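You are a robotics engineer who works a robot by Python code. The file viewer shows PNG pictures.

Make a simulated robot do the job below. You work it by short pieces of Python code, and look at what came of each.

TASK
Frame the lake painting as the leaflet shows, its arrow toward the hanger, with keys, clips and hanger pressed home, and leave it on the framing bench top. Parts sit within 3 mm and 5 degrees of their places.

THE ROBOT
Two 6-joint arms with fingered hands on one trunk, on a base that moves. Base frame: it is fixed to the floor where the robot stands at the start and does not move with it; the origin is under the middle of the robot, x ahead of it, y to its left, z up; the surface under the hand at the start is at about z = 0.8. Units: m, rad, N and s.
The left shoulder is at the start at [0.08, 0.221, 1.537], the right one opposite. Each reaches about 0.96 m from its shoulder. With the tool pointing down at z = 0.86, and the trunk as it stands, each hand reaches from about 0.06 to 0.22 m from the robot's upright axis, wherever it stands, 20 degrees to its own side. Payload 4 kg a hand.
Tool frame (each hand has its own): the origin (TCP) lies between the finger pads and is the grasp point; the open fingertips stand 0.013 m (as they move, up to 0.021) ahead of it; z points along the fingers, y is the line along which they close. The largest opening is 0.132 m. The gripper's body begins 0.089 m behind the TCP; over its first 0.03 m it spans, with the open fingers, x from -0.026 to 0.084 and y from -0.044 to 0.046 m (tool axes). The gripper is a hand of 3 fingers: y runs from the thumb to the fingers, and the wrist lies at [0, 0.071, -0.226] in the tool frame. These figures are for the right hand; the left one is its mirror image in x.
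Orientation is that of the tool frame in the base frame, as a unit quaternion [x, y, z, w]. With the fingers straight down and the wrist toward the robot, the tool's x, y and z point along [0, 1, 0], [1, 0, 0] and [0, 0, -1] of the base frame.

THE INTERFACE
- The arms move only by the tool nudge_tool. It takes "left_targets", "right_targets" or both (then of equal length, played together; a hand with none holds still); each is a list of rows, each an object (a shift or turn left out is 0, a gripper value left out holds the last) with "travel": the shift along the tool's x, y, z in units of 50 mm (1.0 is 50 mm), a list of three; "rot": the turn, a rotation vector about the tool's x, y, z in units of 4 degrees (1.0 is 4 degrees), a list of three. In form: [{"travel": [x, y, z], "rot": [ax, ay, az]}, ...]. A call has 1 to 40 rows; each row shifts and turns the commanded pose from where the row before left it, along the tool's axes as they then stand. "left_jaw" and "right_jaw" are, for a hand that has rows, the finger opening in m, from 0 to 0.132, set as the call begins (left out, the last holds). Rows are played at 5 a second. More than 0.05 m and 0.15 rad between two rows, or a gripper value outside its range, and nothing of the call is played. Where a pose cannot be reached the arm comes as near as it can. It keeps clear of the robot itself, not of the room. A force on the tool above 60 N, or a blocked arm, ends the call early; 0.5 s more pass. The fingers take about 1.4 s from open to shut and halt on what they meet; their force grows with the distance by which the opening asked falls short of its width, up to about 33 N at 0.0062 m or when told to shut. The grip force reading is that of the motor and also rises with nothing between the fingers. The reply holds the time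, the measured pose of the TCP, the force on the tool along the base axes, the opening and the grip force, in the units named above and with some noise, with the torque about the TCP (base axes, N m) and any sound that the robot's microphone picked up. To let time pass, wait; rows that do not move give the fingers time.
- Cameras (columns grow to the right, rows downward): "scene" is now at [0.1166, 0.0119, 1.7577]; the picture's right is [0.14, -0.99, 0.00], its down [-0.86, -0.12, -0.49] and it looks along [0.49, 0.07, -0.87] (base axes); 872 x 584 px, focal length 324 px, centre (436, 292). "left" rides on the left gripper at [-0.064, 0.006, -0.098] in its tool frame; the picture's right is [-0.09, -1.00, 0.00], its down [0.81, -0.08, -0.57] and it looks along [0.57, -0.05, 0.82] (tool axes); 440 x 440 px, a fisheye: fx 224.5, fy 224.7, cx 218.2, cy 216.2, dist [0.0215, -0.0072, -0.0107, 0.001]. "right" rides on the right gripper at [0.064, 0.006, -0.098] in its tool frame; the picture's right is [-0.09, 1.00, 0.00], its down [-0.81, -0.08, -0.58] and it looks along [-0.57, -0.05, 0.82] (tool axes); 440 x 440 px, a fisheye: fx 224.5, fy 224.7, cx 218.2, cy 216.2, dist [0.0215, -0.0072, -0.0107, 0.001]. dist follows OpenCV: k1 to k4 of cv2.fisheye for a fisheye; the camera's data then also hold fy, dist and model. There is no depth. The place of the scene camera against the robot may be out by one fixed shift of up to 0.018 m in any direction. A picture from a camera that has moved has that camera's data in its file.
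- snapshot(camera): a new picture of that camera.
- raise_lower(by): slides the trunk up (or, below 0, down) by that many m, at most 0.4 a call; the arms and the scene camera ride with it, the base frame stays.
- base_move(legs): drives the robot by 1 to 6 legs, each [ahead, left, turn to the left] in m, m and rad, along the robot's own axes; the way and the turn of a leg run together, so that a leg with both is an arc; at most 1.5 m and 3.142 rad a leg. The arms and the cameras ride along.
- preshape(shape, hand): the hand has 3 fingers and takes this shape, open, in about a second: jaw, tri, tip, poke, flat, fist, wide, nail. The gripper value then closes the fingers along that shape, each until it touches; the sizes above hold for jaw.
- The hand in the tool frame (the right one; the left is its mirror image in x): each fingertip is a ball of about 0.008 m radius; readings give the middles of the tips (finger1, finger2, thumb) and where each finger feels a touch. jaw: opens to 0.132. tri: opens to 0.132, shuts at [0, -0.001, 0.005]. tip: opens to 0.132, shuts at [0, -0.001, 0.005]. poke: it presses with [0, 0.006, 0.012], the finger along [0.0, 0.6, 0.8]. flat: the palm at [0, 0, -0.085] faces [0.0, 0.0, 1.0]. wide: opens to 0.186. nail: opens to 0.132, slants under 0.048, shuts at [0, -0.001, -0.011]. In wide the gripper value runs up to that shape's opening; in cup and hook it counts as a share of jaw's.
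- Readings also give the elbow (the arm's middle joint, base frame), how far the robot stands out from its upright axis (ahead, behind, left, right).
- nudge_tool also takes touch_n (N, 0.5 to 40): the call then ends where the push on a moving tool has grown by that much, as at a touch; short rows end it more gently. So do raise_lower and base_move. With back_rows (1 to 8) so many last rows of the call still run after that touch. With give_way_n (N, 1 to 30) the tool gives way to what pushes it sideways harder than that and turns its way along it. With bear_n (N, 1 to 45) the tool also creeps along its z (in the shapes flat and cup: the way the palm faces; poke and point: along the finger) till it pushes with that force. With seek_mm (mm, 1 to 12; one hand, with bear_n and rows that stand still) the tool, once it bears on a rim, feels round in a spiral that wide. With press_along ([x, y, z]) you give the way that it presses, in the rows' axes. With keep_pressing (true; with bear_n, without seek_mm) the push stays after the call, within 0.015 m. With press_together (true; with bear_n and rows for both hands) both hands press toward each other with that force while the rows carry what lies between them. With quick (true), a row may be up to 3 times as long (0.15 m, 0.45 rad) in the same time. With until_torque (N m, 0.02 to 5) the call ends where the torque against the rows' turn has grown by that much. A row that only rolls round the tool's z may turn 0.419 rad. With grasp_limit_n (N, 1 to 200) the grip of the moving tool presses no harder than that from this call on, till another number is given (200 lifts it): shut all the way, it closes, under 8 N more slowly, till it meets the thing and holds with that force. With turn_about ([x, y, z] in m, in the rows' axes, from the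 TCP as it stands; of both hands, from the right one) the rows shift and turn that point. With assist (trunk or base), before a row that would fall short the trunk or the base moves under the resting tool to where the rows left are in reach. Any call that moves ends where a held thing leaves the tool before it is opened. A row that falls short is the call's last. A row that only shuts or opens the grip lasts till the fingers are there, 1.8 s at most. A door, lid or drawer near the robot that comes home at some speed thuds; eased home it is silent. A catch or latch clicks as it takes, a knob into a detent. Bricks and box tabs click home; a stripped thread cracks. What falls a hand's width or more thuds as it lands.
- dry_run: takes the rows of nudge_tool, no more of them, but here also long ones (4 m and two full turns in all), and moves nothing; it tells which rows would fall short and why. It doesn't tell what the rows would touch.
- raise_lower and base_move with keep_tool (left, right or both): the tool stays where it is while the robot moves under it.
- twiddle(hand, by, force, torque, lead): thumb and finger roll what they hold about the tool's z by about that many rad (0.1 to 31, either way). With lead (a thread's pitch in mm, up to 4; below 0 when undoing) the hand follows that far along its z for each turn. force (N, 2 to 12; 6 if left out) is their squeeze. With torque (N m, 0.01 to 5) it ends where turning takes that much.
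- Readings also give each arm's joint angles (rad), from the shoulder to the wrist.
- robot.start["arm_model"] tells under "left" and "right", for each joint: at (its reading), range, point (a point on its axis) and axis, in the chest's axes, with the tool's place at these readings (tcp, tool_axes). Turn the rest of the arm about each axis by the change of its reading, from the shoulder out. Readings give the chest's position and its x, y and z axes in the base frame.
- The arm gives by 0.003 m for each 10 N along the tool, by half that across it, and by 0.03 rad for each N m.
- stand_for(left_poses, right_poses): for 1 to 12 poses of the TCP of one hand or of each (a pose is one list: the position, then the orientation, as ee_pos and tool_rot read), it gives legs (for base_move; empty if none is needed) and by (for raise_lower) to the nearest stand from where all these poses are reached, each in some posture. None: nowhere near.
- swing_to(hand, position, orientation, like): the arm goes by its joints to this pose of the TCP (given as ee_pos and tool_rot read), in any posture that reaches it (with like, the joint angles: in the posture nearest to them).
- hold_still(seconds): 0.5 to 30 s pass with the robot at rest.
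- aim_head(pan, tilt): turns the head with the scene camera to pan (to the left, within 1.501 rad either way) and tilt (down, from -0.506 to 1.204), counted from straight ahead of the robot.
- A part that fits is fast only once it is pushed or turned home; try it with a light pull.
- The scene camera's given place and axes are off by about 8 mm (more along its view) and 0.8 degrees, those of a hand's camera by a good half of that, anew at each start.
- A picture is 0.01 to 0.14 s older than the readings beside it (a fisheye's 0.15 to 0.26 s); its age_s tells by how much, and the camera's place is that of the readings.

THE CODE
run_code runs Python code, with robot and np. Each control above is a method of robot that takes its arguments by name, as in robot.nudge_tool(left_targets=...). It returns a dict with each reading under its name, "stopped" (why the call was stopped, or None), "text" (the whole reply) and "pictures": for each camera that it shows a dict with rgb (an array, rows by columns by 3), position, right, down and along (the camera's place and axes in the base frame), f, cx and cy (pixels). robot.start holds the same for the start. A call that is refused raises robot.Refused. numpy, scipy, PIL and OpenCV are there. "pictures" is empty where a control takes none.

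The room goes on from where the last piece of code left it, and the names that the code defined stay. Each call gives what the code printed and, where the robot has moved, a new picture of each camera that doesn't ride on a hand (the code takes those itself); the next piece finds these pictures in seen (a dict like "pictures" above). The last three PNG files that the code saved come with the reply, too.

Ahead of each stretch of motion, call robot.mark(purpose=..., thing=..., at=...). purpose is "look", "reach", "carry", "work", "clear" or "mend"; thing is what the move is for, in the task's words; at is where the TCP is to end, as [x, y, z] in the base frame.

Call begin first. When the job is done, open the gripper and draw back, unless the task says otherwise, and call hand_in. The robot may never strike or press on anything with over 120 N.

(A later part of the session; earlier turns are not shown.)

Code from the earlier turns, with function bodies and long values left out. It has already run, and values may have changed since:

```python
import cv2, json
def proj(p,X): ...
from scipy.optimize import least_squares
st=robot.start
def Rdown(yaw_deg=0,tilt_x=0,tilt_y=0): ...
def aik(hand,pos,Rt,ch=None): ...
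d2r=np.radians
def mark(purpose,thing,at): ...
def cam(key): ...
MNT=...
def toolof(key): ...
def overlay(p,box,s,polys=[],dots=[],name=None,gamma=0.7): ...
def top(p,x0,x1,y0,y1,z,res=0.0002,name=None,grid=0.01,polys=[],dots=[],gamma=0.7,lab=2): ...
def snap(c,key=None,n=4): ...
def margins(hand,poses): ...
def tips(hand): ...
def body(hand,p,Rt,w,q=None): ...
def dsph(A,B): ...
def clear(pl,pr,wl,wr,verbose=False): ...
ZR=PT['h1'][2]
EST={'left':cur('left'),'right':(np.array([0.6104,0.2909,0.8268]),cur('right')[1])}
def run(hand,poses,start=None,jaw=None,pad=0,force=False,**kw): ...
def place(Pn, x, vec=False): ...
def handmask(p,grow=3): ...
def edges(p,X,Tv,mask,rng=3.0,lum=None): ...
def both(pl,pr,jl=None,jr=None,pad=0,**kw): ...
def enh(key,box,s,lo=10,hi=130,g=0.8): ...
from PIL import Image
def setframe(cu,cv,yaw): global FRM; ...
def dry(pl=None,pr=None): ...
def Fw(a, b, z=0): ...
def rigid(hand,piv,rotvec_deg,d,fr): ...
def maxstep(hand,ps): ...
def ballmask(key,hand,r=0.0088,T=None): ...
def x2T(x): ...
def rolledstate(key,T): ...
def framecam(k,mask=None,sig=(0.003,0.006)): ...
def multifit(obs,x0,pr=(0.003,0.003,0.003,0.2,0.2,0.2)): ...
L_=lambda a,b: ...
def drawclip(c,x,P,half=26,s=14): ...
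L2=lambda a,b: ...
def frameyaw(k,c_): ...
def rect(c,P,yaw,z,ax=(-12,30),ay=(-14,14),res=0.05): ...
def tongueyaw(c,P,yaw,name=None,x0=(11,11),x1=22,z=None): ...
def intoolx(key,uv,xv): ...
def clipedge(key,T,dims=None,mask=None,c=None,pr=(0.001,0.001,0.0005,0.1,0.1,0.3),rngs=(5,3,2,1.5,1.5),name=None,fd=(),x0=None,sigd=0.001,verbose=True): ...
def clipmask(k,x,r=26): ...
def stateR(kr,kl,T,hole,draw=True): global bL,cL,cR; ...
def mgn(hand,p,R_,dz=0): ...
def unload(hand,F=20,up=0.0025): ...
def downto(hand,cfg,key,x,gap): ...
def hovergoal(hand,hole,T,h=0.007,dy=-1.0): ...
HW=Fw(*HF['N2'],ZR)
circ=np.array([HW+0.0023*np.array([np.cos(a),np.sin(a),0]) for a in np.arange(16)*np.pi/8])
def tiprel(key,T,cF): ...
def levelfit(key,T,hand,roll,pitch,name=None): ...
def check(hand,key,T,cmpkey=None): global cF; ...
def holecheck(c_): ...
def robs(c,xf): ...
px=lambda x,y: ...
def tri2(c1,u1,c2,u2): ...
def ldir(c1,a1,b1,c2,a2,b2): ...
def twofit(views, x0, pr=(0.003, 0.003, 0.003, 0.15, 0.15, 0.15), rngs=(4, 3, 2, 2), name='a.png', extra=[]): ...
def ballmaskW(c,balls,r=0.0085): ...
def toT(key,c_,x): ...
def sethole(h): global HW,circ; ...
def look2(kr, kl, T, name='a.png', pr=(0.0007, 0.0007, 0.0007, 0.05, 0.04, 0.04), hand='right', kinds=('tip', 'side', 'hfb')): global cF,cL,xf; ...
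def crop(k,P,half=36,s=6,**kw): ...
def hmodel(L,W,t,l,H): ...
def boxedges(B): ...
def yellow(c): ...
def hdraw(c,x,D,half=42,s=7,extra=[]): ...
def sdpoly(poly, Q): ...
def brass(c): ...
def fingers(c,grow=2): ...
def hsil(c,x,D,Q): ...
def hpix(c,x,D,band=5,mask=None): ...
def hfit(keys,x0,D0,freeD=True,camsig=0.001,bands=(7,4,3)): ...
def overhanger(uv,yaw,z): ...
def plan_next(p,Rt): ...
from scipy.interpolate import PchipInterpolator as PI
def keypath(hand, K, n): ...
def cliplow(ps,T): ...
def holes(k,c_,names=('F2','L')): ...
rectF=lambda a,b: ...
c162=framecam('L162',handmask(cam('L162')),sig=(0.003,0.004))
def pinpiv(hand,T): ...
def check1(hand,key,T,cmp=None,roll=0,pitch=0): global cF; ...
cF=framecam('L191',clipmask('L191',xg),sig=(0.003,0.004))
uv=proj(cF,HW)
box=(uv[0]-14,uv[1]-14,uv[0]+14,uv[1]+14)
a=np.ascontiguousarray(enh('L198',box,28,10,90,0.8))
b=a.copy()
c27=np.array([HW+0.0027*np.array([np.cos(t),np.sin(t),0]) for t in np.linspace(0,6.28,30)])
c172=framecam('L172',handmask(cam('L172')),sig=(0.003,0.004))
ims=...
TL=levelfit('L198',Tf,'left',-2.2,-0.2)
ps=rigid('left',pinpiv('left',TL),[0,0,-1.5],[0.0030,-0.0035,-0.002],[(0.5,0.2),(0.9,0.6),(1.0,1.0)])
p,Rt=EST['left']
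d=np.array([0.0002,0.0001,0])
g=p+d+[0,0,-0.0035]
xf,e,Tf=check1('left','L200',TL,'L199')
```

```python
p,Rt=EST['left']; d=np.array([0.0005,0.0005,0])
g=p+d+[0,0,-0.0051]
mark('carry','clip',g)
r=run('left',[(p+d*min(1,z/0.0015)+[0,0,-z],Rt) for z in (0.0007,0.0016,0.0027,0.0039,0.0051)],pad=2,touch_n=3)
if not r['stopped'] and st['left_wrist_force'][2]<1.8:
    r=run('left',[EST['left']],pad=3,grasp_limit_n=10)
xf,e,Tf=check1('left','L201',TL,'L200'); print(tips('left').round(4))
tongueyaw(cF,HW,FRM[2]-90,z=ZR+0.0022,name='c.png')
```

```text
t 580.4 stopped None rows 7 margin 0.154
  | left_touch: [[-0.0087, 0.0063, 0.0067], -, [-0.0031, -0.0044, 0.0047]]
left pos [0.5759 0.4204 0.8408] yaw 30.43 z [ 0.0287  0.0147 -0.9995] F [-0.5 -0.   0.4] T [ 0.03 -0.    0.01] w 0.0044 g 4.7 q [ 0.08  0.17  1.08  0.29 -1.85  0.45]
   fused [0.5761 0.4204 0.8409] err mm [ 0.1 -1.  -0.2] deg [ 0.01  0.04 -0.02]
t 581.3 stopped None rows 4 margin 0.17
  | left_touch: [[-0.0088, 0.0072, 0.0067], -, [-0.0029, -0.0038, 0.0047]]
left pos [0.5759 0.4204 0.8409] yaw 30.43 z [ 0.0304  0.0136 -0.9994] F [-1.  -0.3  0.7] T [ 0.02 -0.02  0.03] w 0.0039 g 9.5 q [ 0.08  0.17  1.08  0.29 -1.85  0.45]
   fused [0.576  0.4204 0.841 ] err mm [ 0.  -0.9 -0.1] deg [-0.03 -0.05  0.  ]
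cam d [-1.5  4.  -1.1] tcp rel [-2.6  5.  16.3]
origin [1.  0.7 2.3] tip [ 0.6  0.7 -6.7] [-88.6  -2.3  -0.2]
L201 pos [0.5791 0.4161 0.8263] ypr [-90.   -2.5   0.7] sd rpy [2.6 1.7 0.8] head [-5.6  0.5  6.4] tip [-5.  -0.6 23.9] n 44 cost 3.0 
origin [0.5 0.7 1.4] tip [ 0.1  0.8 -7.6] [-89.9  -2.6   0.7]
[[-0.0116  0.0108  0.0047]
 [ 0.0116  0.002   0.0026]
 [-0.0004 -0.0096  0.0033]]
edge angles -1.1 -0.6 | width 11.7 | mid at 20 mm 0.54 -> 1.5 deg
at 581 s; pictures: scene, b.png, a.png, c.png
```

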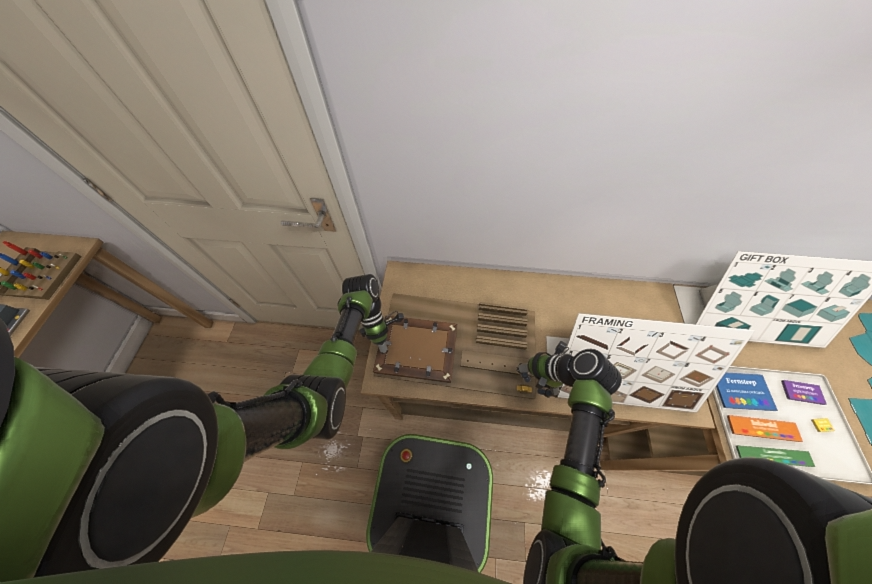

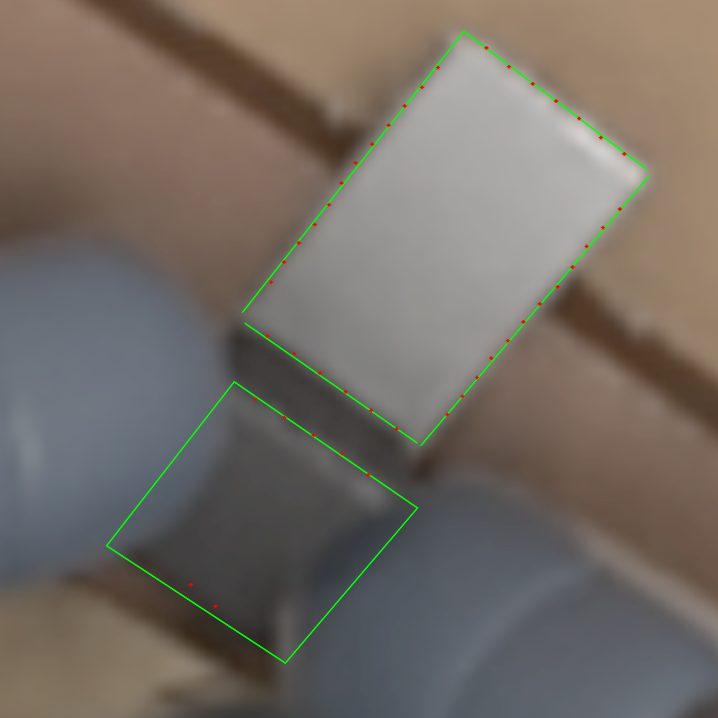

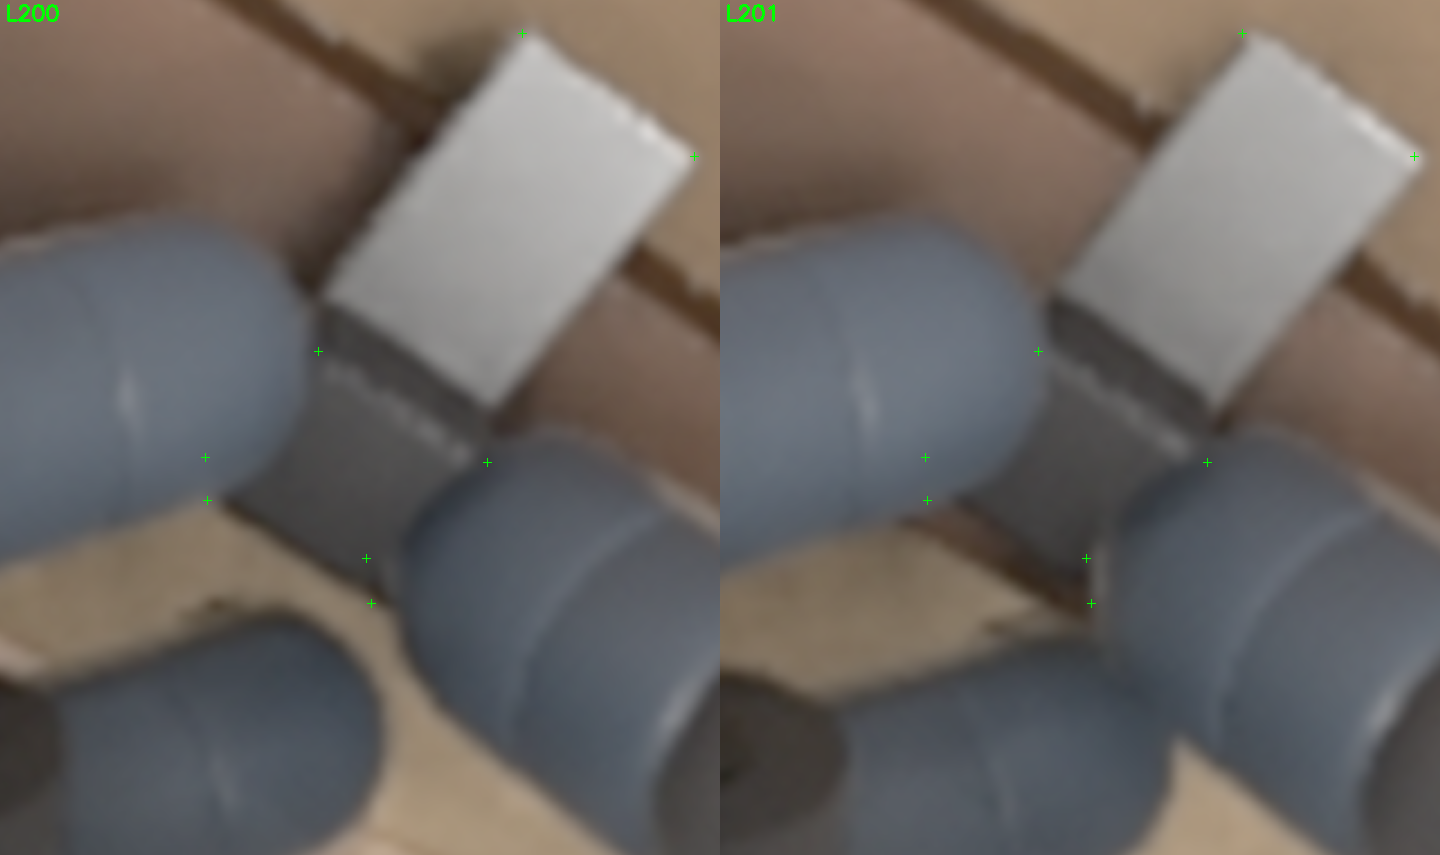

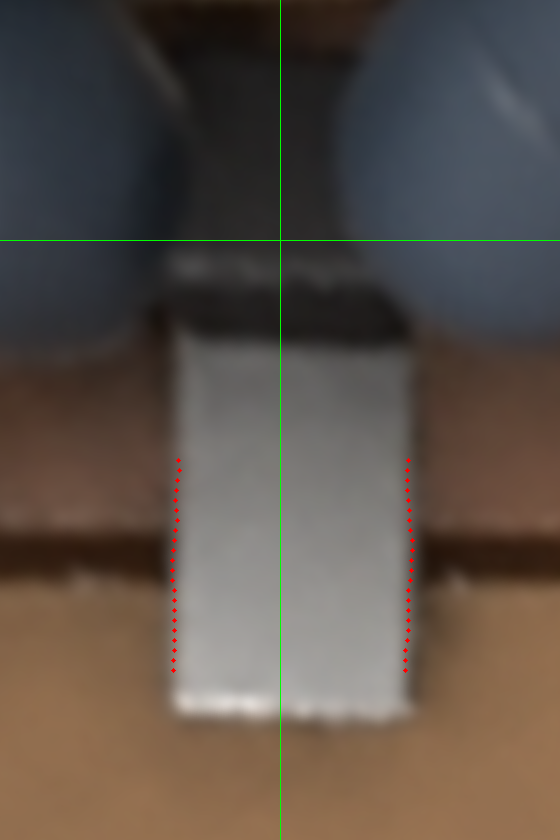

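```python
mark('work','clip',EST['left'][0]+[0,0,-0.004])
r=run('left',[EST['left']]*9,bear_n=20)
snap('left','L202',n=6); xg=np.r_[HW,-np.pi/2+d2r(0.5),0,0]; cF=framecam('L202',clipmask('L202',xg),sig=(0.003,0.004))
tongueyaw(cF,HW,FRM[2]-90,z=ZR,name='a.png')
Tn,x_,_=clipedge('L202',None,x0=xg,c=cF,mask=ballmask('L202','left'),pr=(0.002,0.002,0.002,1e-3,1e-3,0.2),rngs=(4,3,2,1.5,1.5)); print(((x_[:3]-HW)*1e3).round(1))
Image.fromarray(cv2.resize(cam('L202')['rgb'],None,fx=2,fy=2,interpolation=cv2.INTER_CUBIC)).save('c.png')
```

```text
t 583.4 stopped None rows 9 margin 0.17
  | left_touch: [[-0.0086, 0.0082, 0.0095], -, [-0.0017, -0.0056, 0.0065]]
  | heard: snap
left pos [0.5742 0.4209 0.8377] yaw 30.28 z [ 0.036   0.0075 -0.9993] F [-6.2 -1.  20.2] T [-0.04 -0.06  0.  ] w 0.0049 g 10.2 q [ 0.08  0.17  1.06  0.29 -1.83  0.44]
   fused [0.5748 0.4202 0.8373] err mm [-1.2 -1.1 -3.8] deg [-0.3  -0.34 -0.16]
edge angles -0.3 -1.0 | width 11.4 | mid at 20 mm -0.40 -> -1.1 deg
L202 pos [0.5762 0.4205 0.8224] ypr [-89.3   0.    0. ] sd rpy [0.1 0.1 0.7] head [0.5 0.9 6.1] tip [ 0.7  0.3 23.6] n 45 cost 2.4 
[-0.7  1.  -1.4]
at 583 s; pictures: scene, a.png, c.png
```

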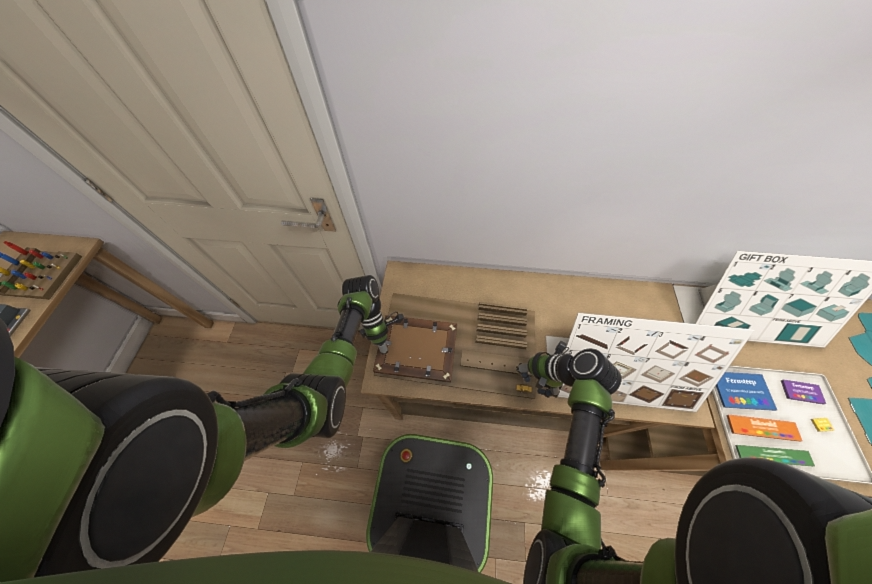

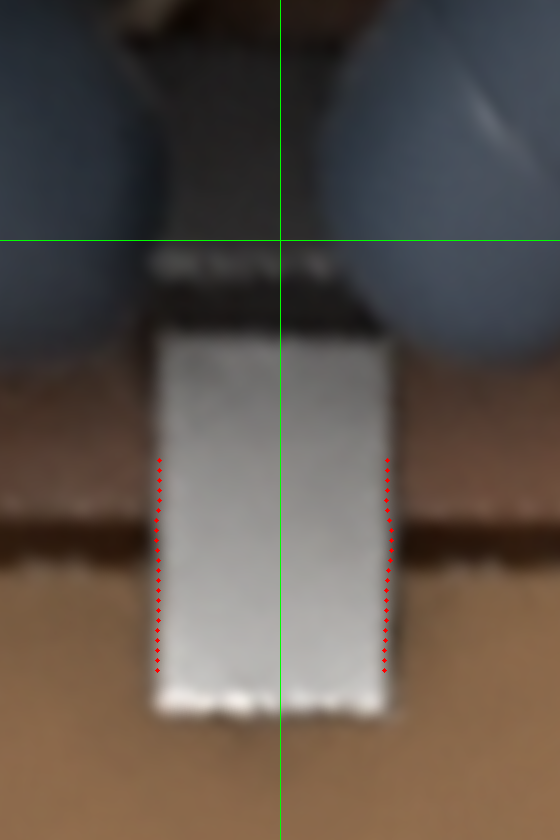

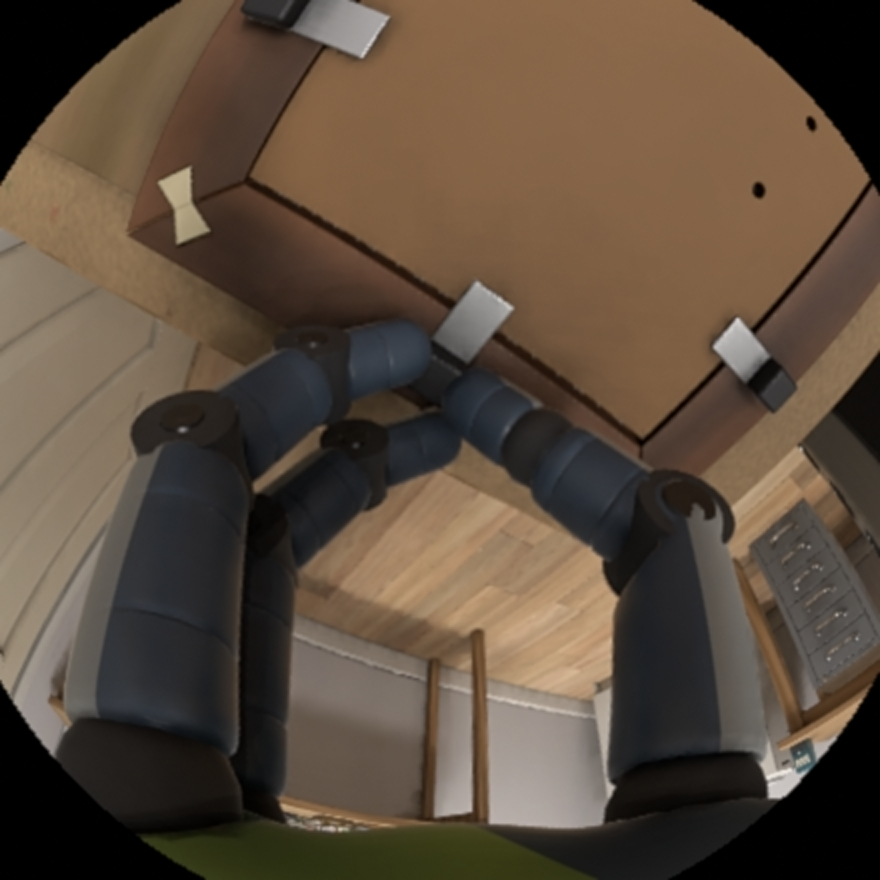

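```python
def hmodel(L,W,t,l,H,w=None):
    w=w or W
    pl=np.array([[sx*W/2,sy*L/2,z] for z in(0,t) for sx,sy in((1,1),(1,-1),(-1,-1),(-1,1))])
    lp=np.array([[sx*w/2,sy*l/2,z] for z in(t,H) for sx,sy in((1,1),(1,-1),(-1,-1),(-1,1))]); return pl,lp
HD=np.array([0.044,0.014,0.0015,0.020,0.0105,0.012]); xh=np.r_[0.5021,-0.0266,0.8140,d2r(-0.5),0,0]
I=[hdraw(cam('R152'),xh,HD,half=45,s=10),cv2.resize(crop('R152',xh[:3]+[0,0,0.003],half=45,s=10),(900,900))]
Image.fromarray(np.hstack(I)).save('a.png')
I=[crop(k,xh[:3],half=30,s=15) for k in ('L179','L181','L193','L195')]
Image.fromarray(np.vstack([np.hstack(I[:2]),np.hstack(I[2:])])).save('b.png')
```

```text
at 583 s; pictures: a.png, b.png
```

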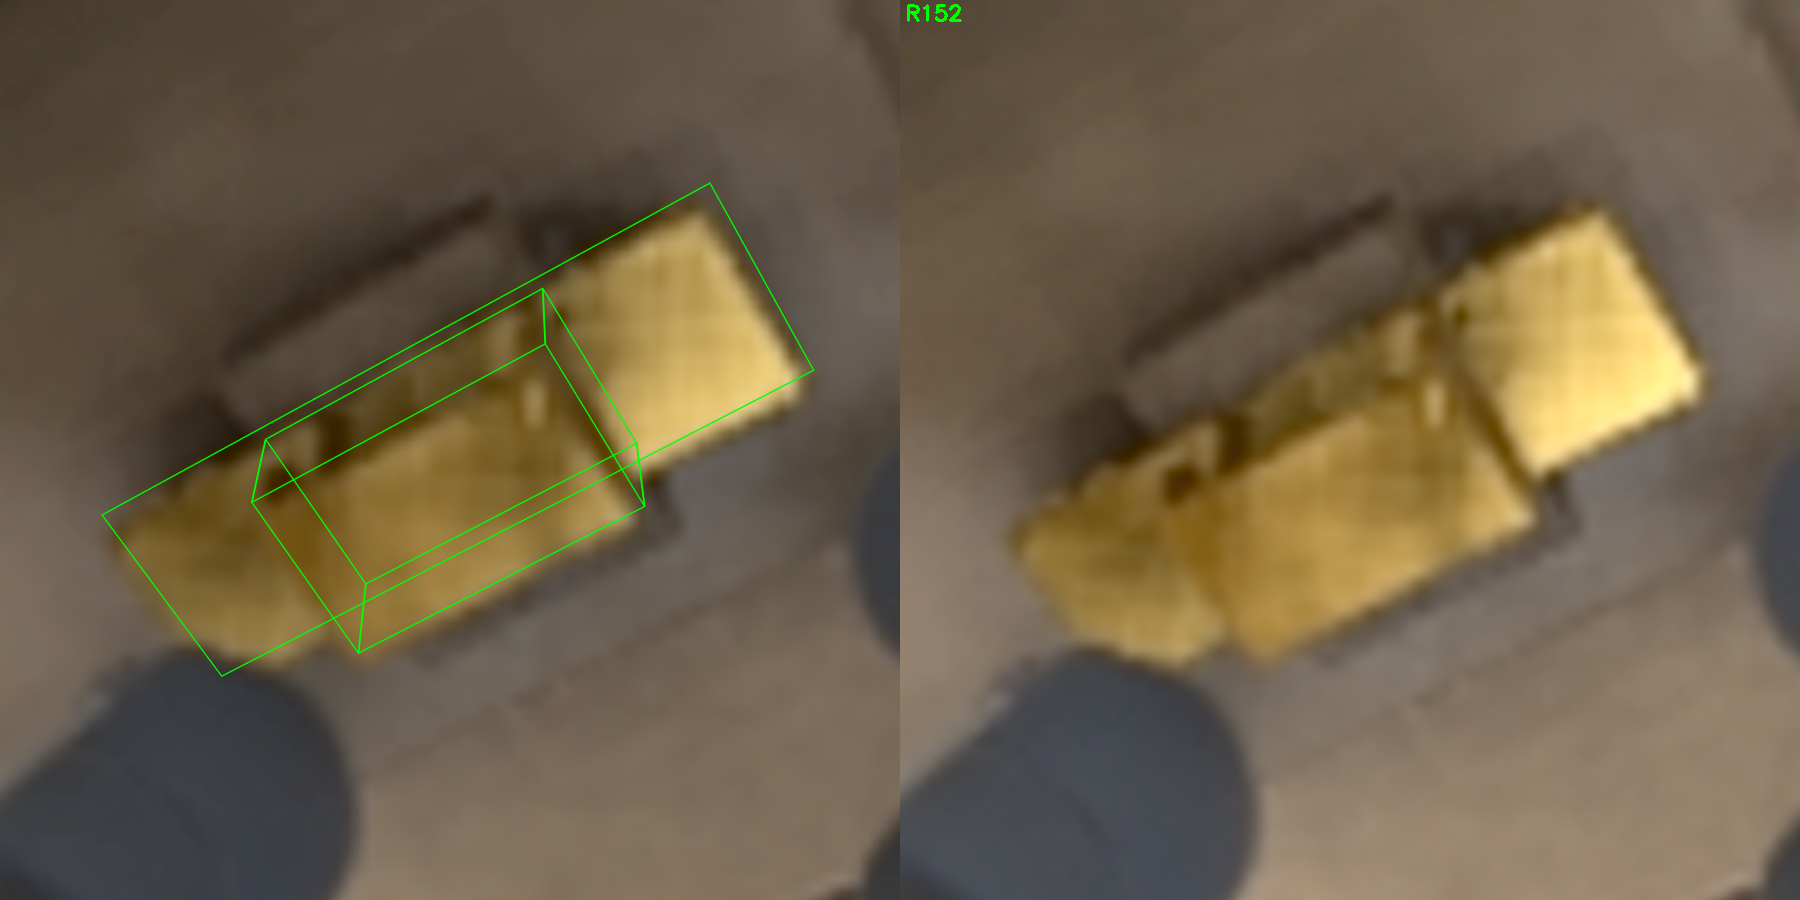

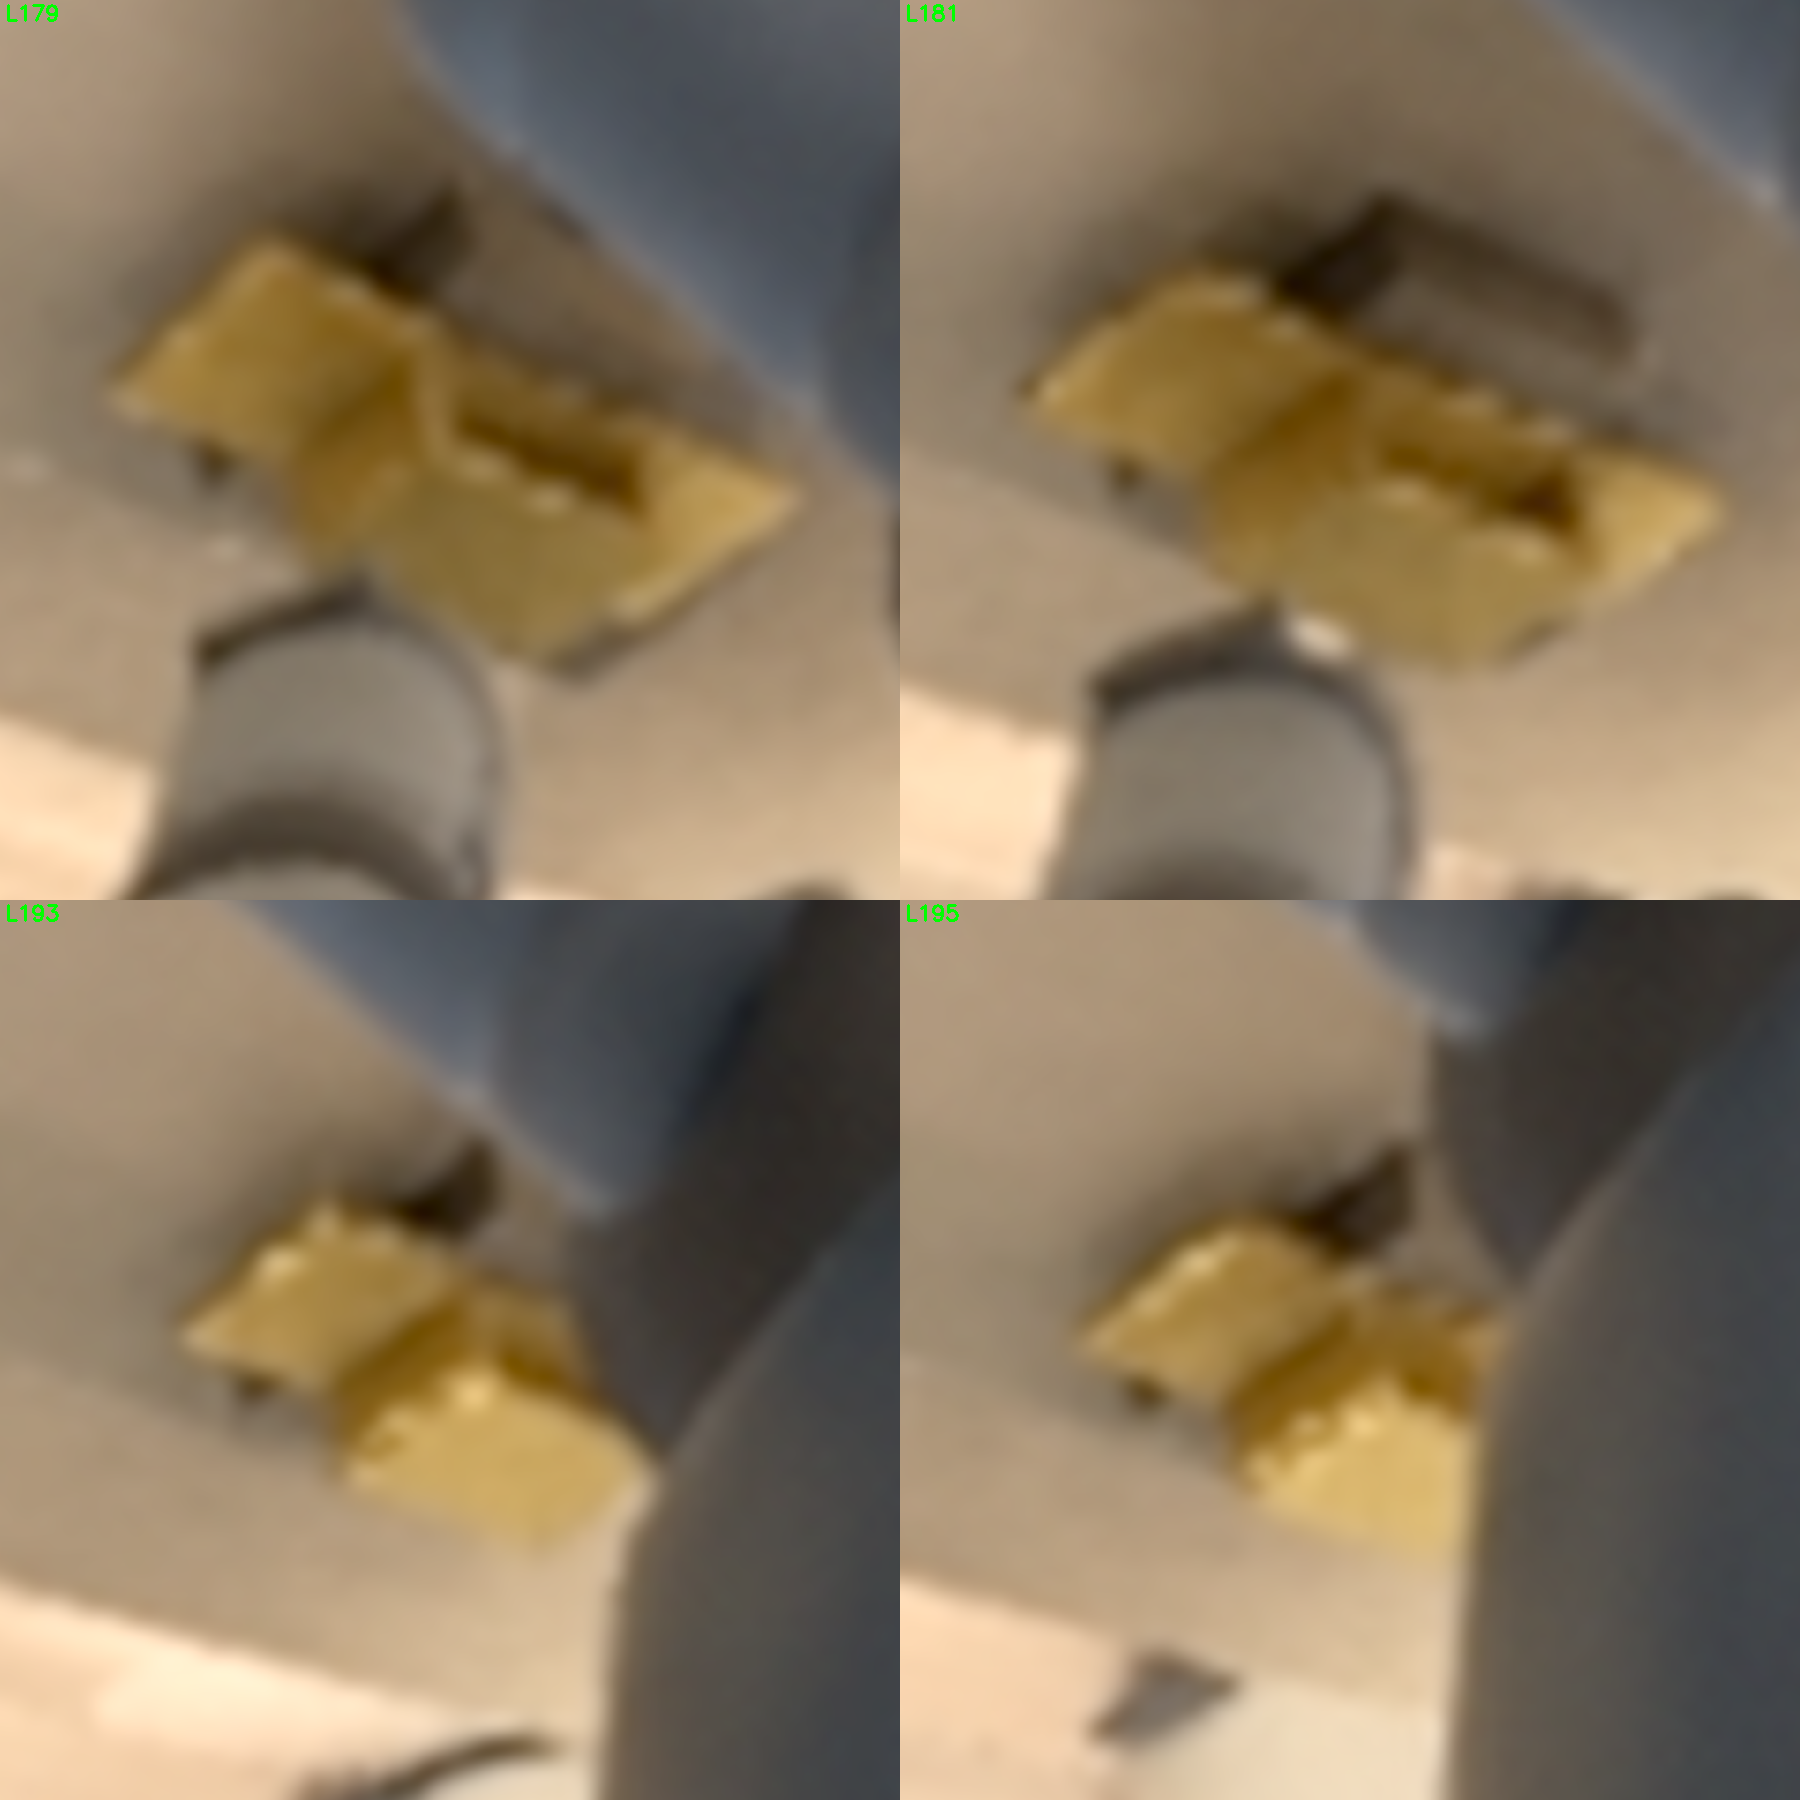

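```python
def hsamples(D,x,c,dens=0.0016):
    pl,lp=hmodel(*D); p,R_=x2T(x); cp=R_.T@(c['position']-p); out=[]
    def hid(P,B):
        lo,hi=B.min(0)+2e-4,B.max(0)-2e-4; d=cp-P; t0=(lo-P)/d; t1=(hi-P)/d; a=np.minimum(t0,t1).max(); b=np.maximum(t0,t1).min(); return (a<b)&(b>0)
    for bi,B in enumerate((pl,lp)):
        for i,j,nrm in ((0,1,(1,0)),(1,2,(0,-1)),(2,3,(-1,0)),(3,0,(0,1))):
            facing=(cp[:2]-B[i,:2])@nrm>0; lev=0 if (facing and bi==0) else 4
            n=int(np.linalg.norm(B[i]-B[j])/dens)
            for f_ in np.linspace(0.08,0.92,n):
                P=B[i+lev]+(B[j+lev]-B[i+lev])*f_
                if not hid(P,pl) and not hid(P,lp) and not(bi==0 and not facing and hid(P+[0,0,0.0015],lp)): out.append((bi,i+lev,j+lev,f_))
    return np.array(out)
def hpts(S,D):
    B=np.array(hmodel(*D)); bi,i,j=S[:,:3].astype(int).T; a,b=B[bi,i],B[bi,j]; return a+(b-a)*S[:,3:],(b-a)/np.linalg.norm(b-a,axis=1)[:,None]
def hedge(views,x0,D0,pr=(0.003,0.003,0.003,0.1,1e-4,1e-4),dsig=1e-6,camsig=1e-6,rngs=(5,3,2,1.5),name='a.png',loopw=1.0,verbose=True,half=45):
    # views: (camera, mask, sigma)
    n=len(views); z=np.zeros(12+3*n); pr=np.r_[pr,np.ones(6)*dsig,np.ones(3*n)*camsig]
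    def ck(z,i): c=dict(views[i][0]); c['position']=c['position']+z[12+3*i:15+3*i]; return c
    for rng in rngs:
        x,D=x0+z[:6],D0+z[6:12]; O=[]
        for i,(c,m,sg) in enumerate(views):
            c=ck(z,i); S=hsamples(D,x,c); P,Tv=hpts(S,D); q,nr,g,ok=edges(c,place(P,x),place(Tv,x,True),m,rng); qi=np.clip(np.round(q).astype(int),0,439); ok&=~m[qi[:,1],qi[:,0]]
            if loopw==0: ok&=S[:,0]==0
            O.append((S[ok],q[ok],nr[ok],(np.clip(g/20,0.4,1.2)/sg*np.where(S[:,0]==1,loopw,1))[ok]))
        def f(z):
            x,D=x0+z[:6],D0+z[6:12]; r=np.concatenate([((proj(ck(z,i),place(hpts(S,D)[0],x))-q)*nr).sum(1)*w for i,(S,q,nr,w) in enumerate(O)]); r=np.sign(r)*np.sqrt(2*1.2**2*np.log1p(0.5*(r/1.2)**2)+1e-18)
            return np.r_[r*0.6,z/pr]
        sol=least_squares(f,z,x_scale=np.minimum(pr,np.r_[[1e-3]*3,[0.03]*3,[1e-3]*(len(z)-6)]),max_nfev=15); z=sol.x
    x,D=x0+z[:6],D0+z[6:12]; sd=np.sqrt(np.diag(np.linalg.inv(sol.jac.T@sol.jac)))
    if verbose: print('pos',x[:3].round(4),'ypr',np.degrees(x[3:]).round(1),'sd',(sd[:3]*1e3).round(1),np.degrees(sd[3:6]).round(1),'cost %.1f'%sol.cost,[len(o[0]) for o in O],(D*1e3).round(1) if np.max(dsig)>1e-5 else '')
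    if name:
        I=[]
        for i,o in enumerate(O):
            c=ck(z,i); pl,lp=hmodel(*D); uv=proj(c,place(np.array([[0,0,0.003]]),x))[0]; h=min(half,0.034*c['f']/np.linalg.norm(c['position']-x[:3])); box=(uv[0]-h,uv[1]-h,uv[0]+h,uv[1]+h); N=900 if n<3 else 600
            I.append(cv2.resize(overlay(c,box,N/2/h,polys=[proj(c,place(e,x)) for e in [pl[4:],lp[4:]]],dots=[o[1]],gamma=0.7),(N,N)))
        while n>3 and len(I)%3: I.append(I[0]*0)
        Image.fromarray(np.hstack(I) if n<=3 else np.vstack([np.hstack(I[i:i+3]) for i in range(0,len(I),3)])).save(name)
    return x,D
ks=['R152','R95','R108','R113','R142','R143','R77','L179','L181']
xh,HD=hedge([(cam(k),fingers(cam(k)),0.4) for k in ks],np.r_[0.5015,-0.0266,0.8140,d2r(-0.5),0,0],np.array([0.0435,0.0135,0.0015,0.020,0.010,0.012]),dsig=np.array([2,1,0.2,2,2,2])*1e-3,camsig=0.0015,rngs=(5,4,3,2,1.5,1.5))
```

```text
pos [ 0.5021 -0.0265  0.8151] ypr [ 0.2 -0.   0. ] sd [0.7 0.5 1. ] [0.2 0.  0. ] cost 114.2 [88, 108, 63, 71, 72, 78, 67, 82, 86] [43.6 13.1  1.3 19.4  8.7 12.1]
at 583 s; pictures: a.png
```

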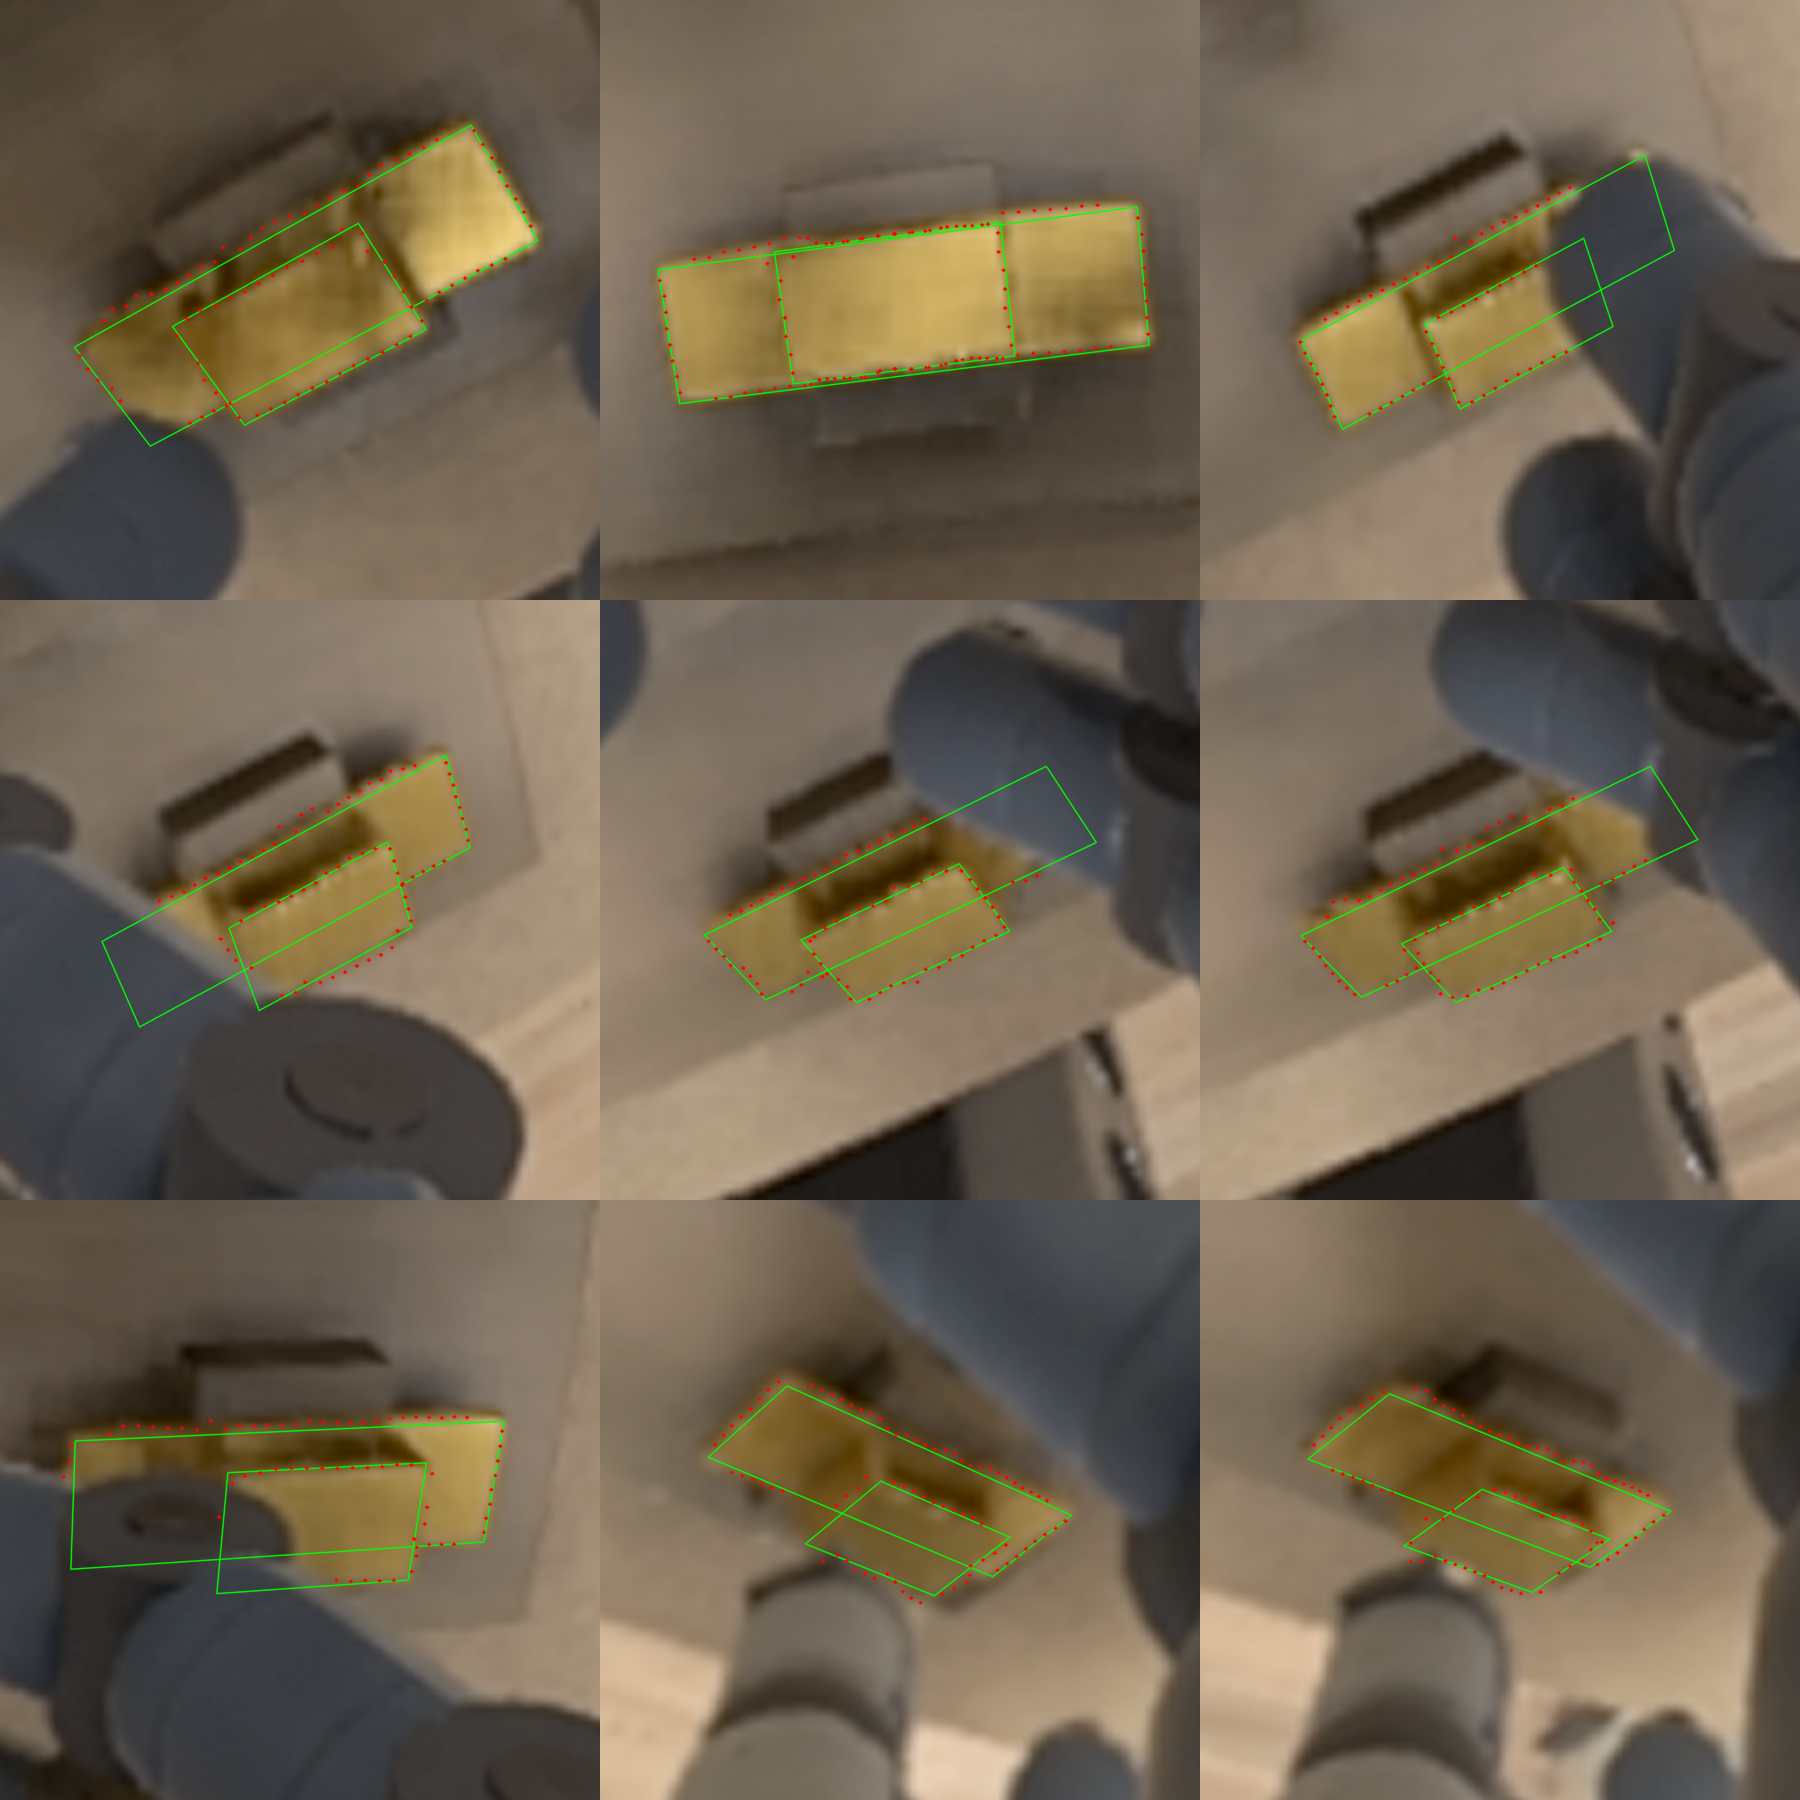

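```python
HC=Fw(-0.03585,-0.00165,ZR)
qp,Rp=HC+[0,0,0.016],Rdown(181,-2); print('place',mgn('right',qp,Rp),[np.round(q,2) for m,q in aik('right',qp,Rp) if q[5]<0])
for z in (0.845,0.829): print('pick',z,mgn('right',np.array([0.502,-0.0265,z]),Rdown(0,-2)),[np.round(q,2) for m,q in aik('right',np.array([0.502,-0.0265,z]),Rdown(0,-2)) if q[5]<0])
for az in (50,60,70,80):
  for d in (0.08,0.09):
    for lean in (25,35):
        P=np.r_[HC[:2]+d*np.array([np.cos(d2r(az)),np.sin(d2r(az))]),0.855]; R_=Rdown(az+90,0,lean); v=P+R_@MNT['L'][0]-HC-[0,0.015,0]
        A=body('left',P,R_,0.025)
        print(az,d,lean,'m',mgn('left',P,R_),'clr %.3f'%dsph(A,body('right',qp,Rp,0.02)),'low %.3f'%(A[:,2]-A[:,3]).min(),'dist %.3f el %.0f'%(np.linalg.norm(v),np.degrees(np.arcsin(v[2]/np.linalg.norm(v)))))
```

```text
place 0.28 [array([-0.89,  0.21,  0.  ,  1.01, -0.66, -0.88, -1.93])]
pick 0.845 0.05 [array([ 0.02, -0.01,  0.  ,  1.3 , -0.01, -1.96, -0.02])]
pick 0.829 0.1 [array([ 0.02,  0.01,  0.  ,  1.23, -0.01, -1.91, -0.02])]
50 0.08 25 m 0.34 clr 0.033 low 0.837 dist 0.192 el 29
50 0.08 35 m 0.18 clr 0.035 low 0.836 dist 0.192 el 23
50 0.09 25 m 0.32 clr 0.042 low 0.837 dist 0.200 el 28
50 0.09 35 m 0.16 clr 0.044 low 0.836 dist 0.201 el 22
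60 0.08 25 m 0.43 clr 0.035 low 0.837 dist 0.190 el 29
60 0.08 35 m 0.28 clr 0.042 low 0.836 dist 0.190 el 23
60 0.09 25 m 0.41 clr 0.045 low 0.837 dist 0.199 el 28
60 0.09 35 m 0.26 clr 0.052 low 0.836 dist 0.200 el 22
70 0.08 25 m 0.52 clr 0.035 low 0.837 dist 0.189 el 29
70 0.08 35 m 0.38 clr 0.048 low 0.836 dist 0.189 el 23
70 0.09 25 m 0.51 clr 0.045 low 0.837 dist 0.198 el 28
70 0.09 35 m 0.37 clr 0.058 low 0.836 dist 0.199 el 22
80 0.08 25 m 0.55 clr 0.036 low 0.837 dist 0.189 el 30
80 0.08 35 m 0.48 clr 0.047 low 0.836 dist 0.189 el 23
80 0.09 25 m 0.57 clr 0.046 low 0.837 dist 0.197 el 28
80 0.09 35 m 0.47 clr 0.057 low 0.836 dist 0.198 el 22
at 583 s; pictures: none, as the robot has not moved
```

```python
az=60; PW=np.r_[HC[:2]+0.08*np.array([np.cos(d2r(az)),np.sin(d2r(az))]),0.856]
def plan_h(p,Rt):
    pl_=[(p,Rt),(p+[0,0,0.008],Rt)]
    K=np.array([[0,*(p+[0,0,0.008]),30.3,-2,0],[0.12,*(p+[0,-0.002,0.024]),40,-2,0],[0.55,0.58,0.40,0.866,98,-1,14],[1,*PW,150,0,35]])
    V=PI(K[:,0],K[:,1:])(np.linspace(0,1,20)[1:]); pl_+=[(v[:3],Rdown(*v[3:])) for v in V]
    pr0=EST['right'][0]
    pr_=keypath('right',[[0,*pr0,-113.8,0],[0.4,0.499,-0.027,0.875,-72,3],[0.75,0.5015,-0.0265,0.850,-25,7],[1,0.502,-0.0263,0.843,0.2,0]],len(pl_))
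    return pl_,pr_
pl_,pr_=plan_h(EST['left'][0]+[0,0,0.002],EST['left'][1]); print(margins('left',pl_),margins('right',pr_),maxstep('left',pl_),maxstep('right',pr_)); print([float(mgn('right',*a)) for a in pr_]); clear(pl_,pr_,0.025,0.021); print(dry(pl=pl_,pr=pr_))
```

```text
(0.129, 0.13) (0.052, 0.1) (0.142, np.float64(0.009)) (0.119, np.float64(0.007))
[0.54, 0.51, 0.48, 0.45, 0.41, 0.38, 0.35, 0.32, 0.29, 0.26, 0.23, 0.21, 0.19, 0.18, 0.17, 0.16, 0.15, 0.13, 0.1, 0.08, 0.05]
clear: arms 0.287 sheetsL 0.196 sheetsR 0.052 leaflet 0.027 lowL 0.826 lowR 0.829
every row is in reach
at 583 s; pictures: scene
```

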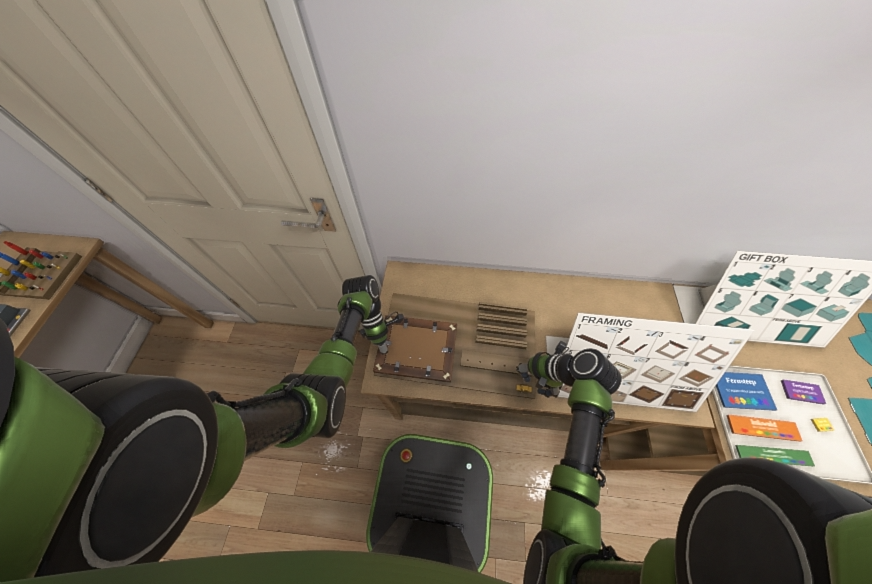

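```python
mark('clear','clip',EST['left'][0]+[0,0,0.02])
unload('left',F=15,up=0.002)
pl_,pr_=plan_h(*EST['left'])
mark('reach','hanger',pr_[-1][0])
r=both(pl_,pr_,jl=0.022,jr=0.020,pad=4)
snap('right','R154',n=8); snap('left','L203',n=8)
xa,_=hedge([(cam('R154'),fingers(cam('R154')),0.4)],xh,HD,rngs=(8,6,4,3,2,1.5),name='a.png')
tp,Rt=toolof('R154'); print(tp,'hanger in tool',(Rt.T@(xa[:3]-tp)*1e3).round(1))
Image.fromarray(np.hstack([cv2.resize(cam(k)['rgb'],None,fx=2,fy=2,interpolation=cv2.INTER_CUBIC) for k in ('L203','R154')])).save('b.png')
```

```text
t 584.2 stopped None rows 2 margin 0.175
  | left_touch: [[-0.009, 0.0073, 0.0059], -, [-0.0033, -0.0031, 0.0055]]
left pos [0.5753 0.4204 0.8397] yaw 30.28 z [ 0.0326  0.0097 -0.9994] F [-0.7 -1.2  1.3] T [-0.01 -0.09 -0.01] w 0.0035 g 10.2 q [ 0.08  0.17  1.08  0.29 -1.84  0.44]
   fused [0.576  0.4203 0.8395] err mm [1.2 0.  0.2] deg [0.14 0.17 0.03]
t 590.0 stopped None
left pos [0.5852 0.382  0.8546] yaw 150.07 z [-0.2869 -0.4912 -0.8224] F [-0.5  0.3  0.2] T [-0.05 -0.   -0.04] w 0.0219 g 0.1 q [ 0.28  0.12  1.05  0.96 -1.19  2.18]
   fused [0.5848 0.382  0.8556] err mm [ 1.6  0.6 -0.4] deg [0.47 0.03 0.08]
right pos [ 0.4996 -0.0269  0.8437] yaw 0.04 z [ 0.0372  0.0064 -0.9993] F [-0.3  0.   0. ] T [ 0.02 -0.01 -0.01] w 0.0199 g 0.0 q [ 0.02 -0.03  1.33 -0.01 -1.96 -0.03]
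   fused [ 0.5001 -0.0274  0.8438] err mm [-1.9 -1.1  0.8] deg [ 0.38 -0.06 -0.12]
pos [ 0.5    -0.0304  0.8125] ypr [ 0.4 -0.   0. ] sd [0.1 0.3 0.5] [0.3 0.  0. ] cost 23.6 [108] 
[ 0.5006 -0.0278  0.8438] hanger in tool [-2.8 -1.7 31.3]
at 590 s; pictures: scene, a.png, b.png
```

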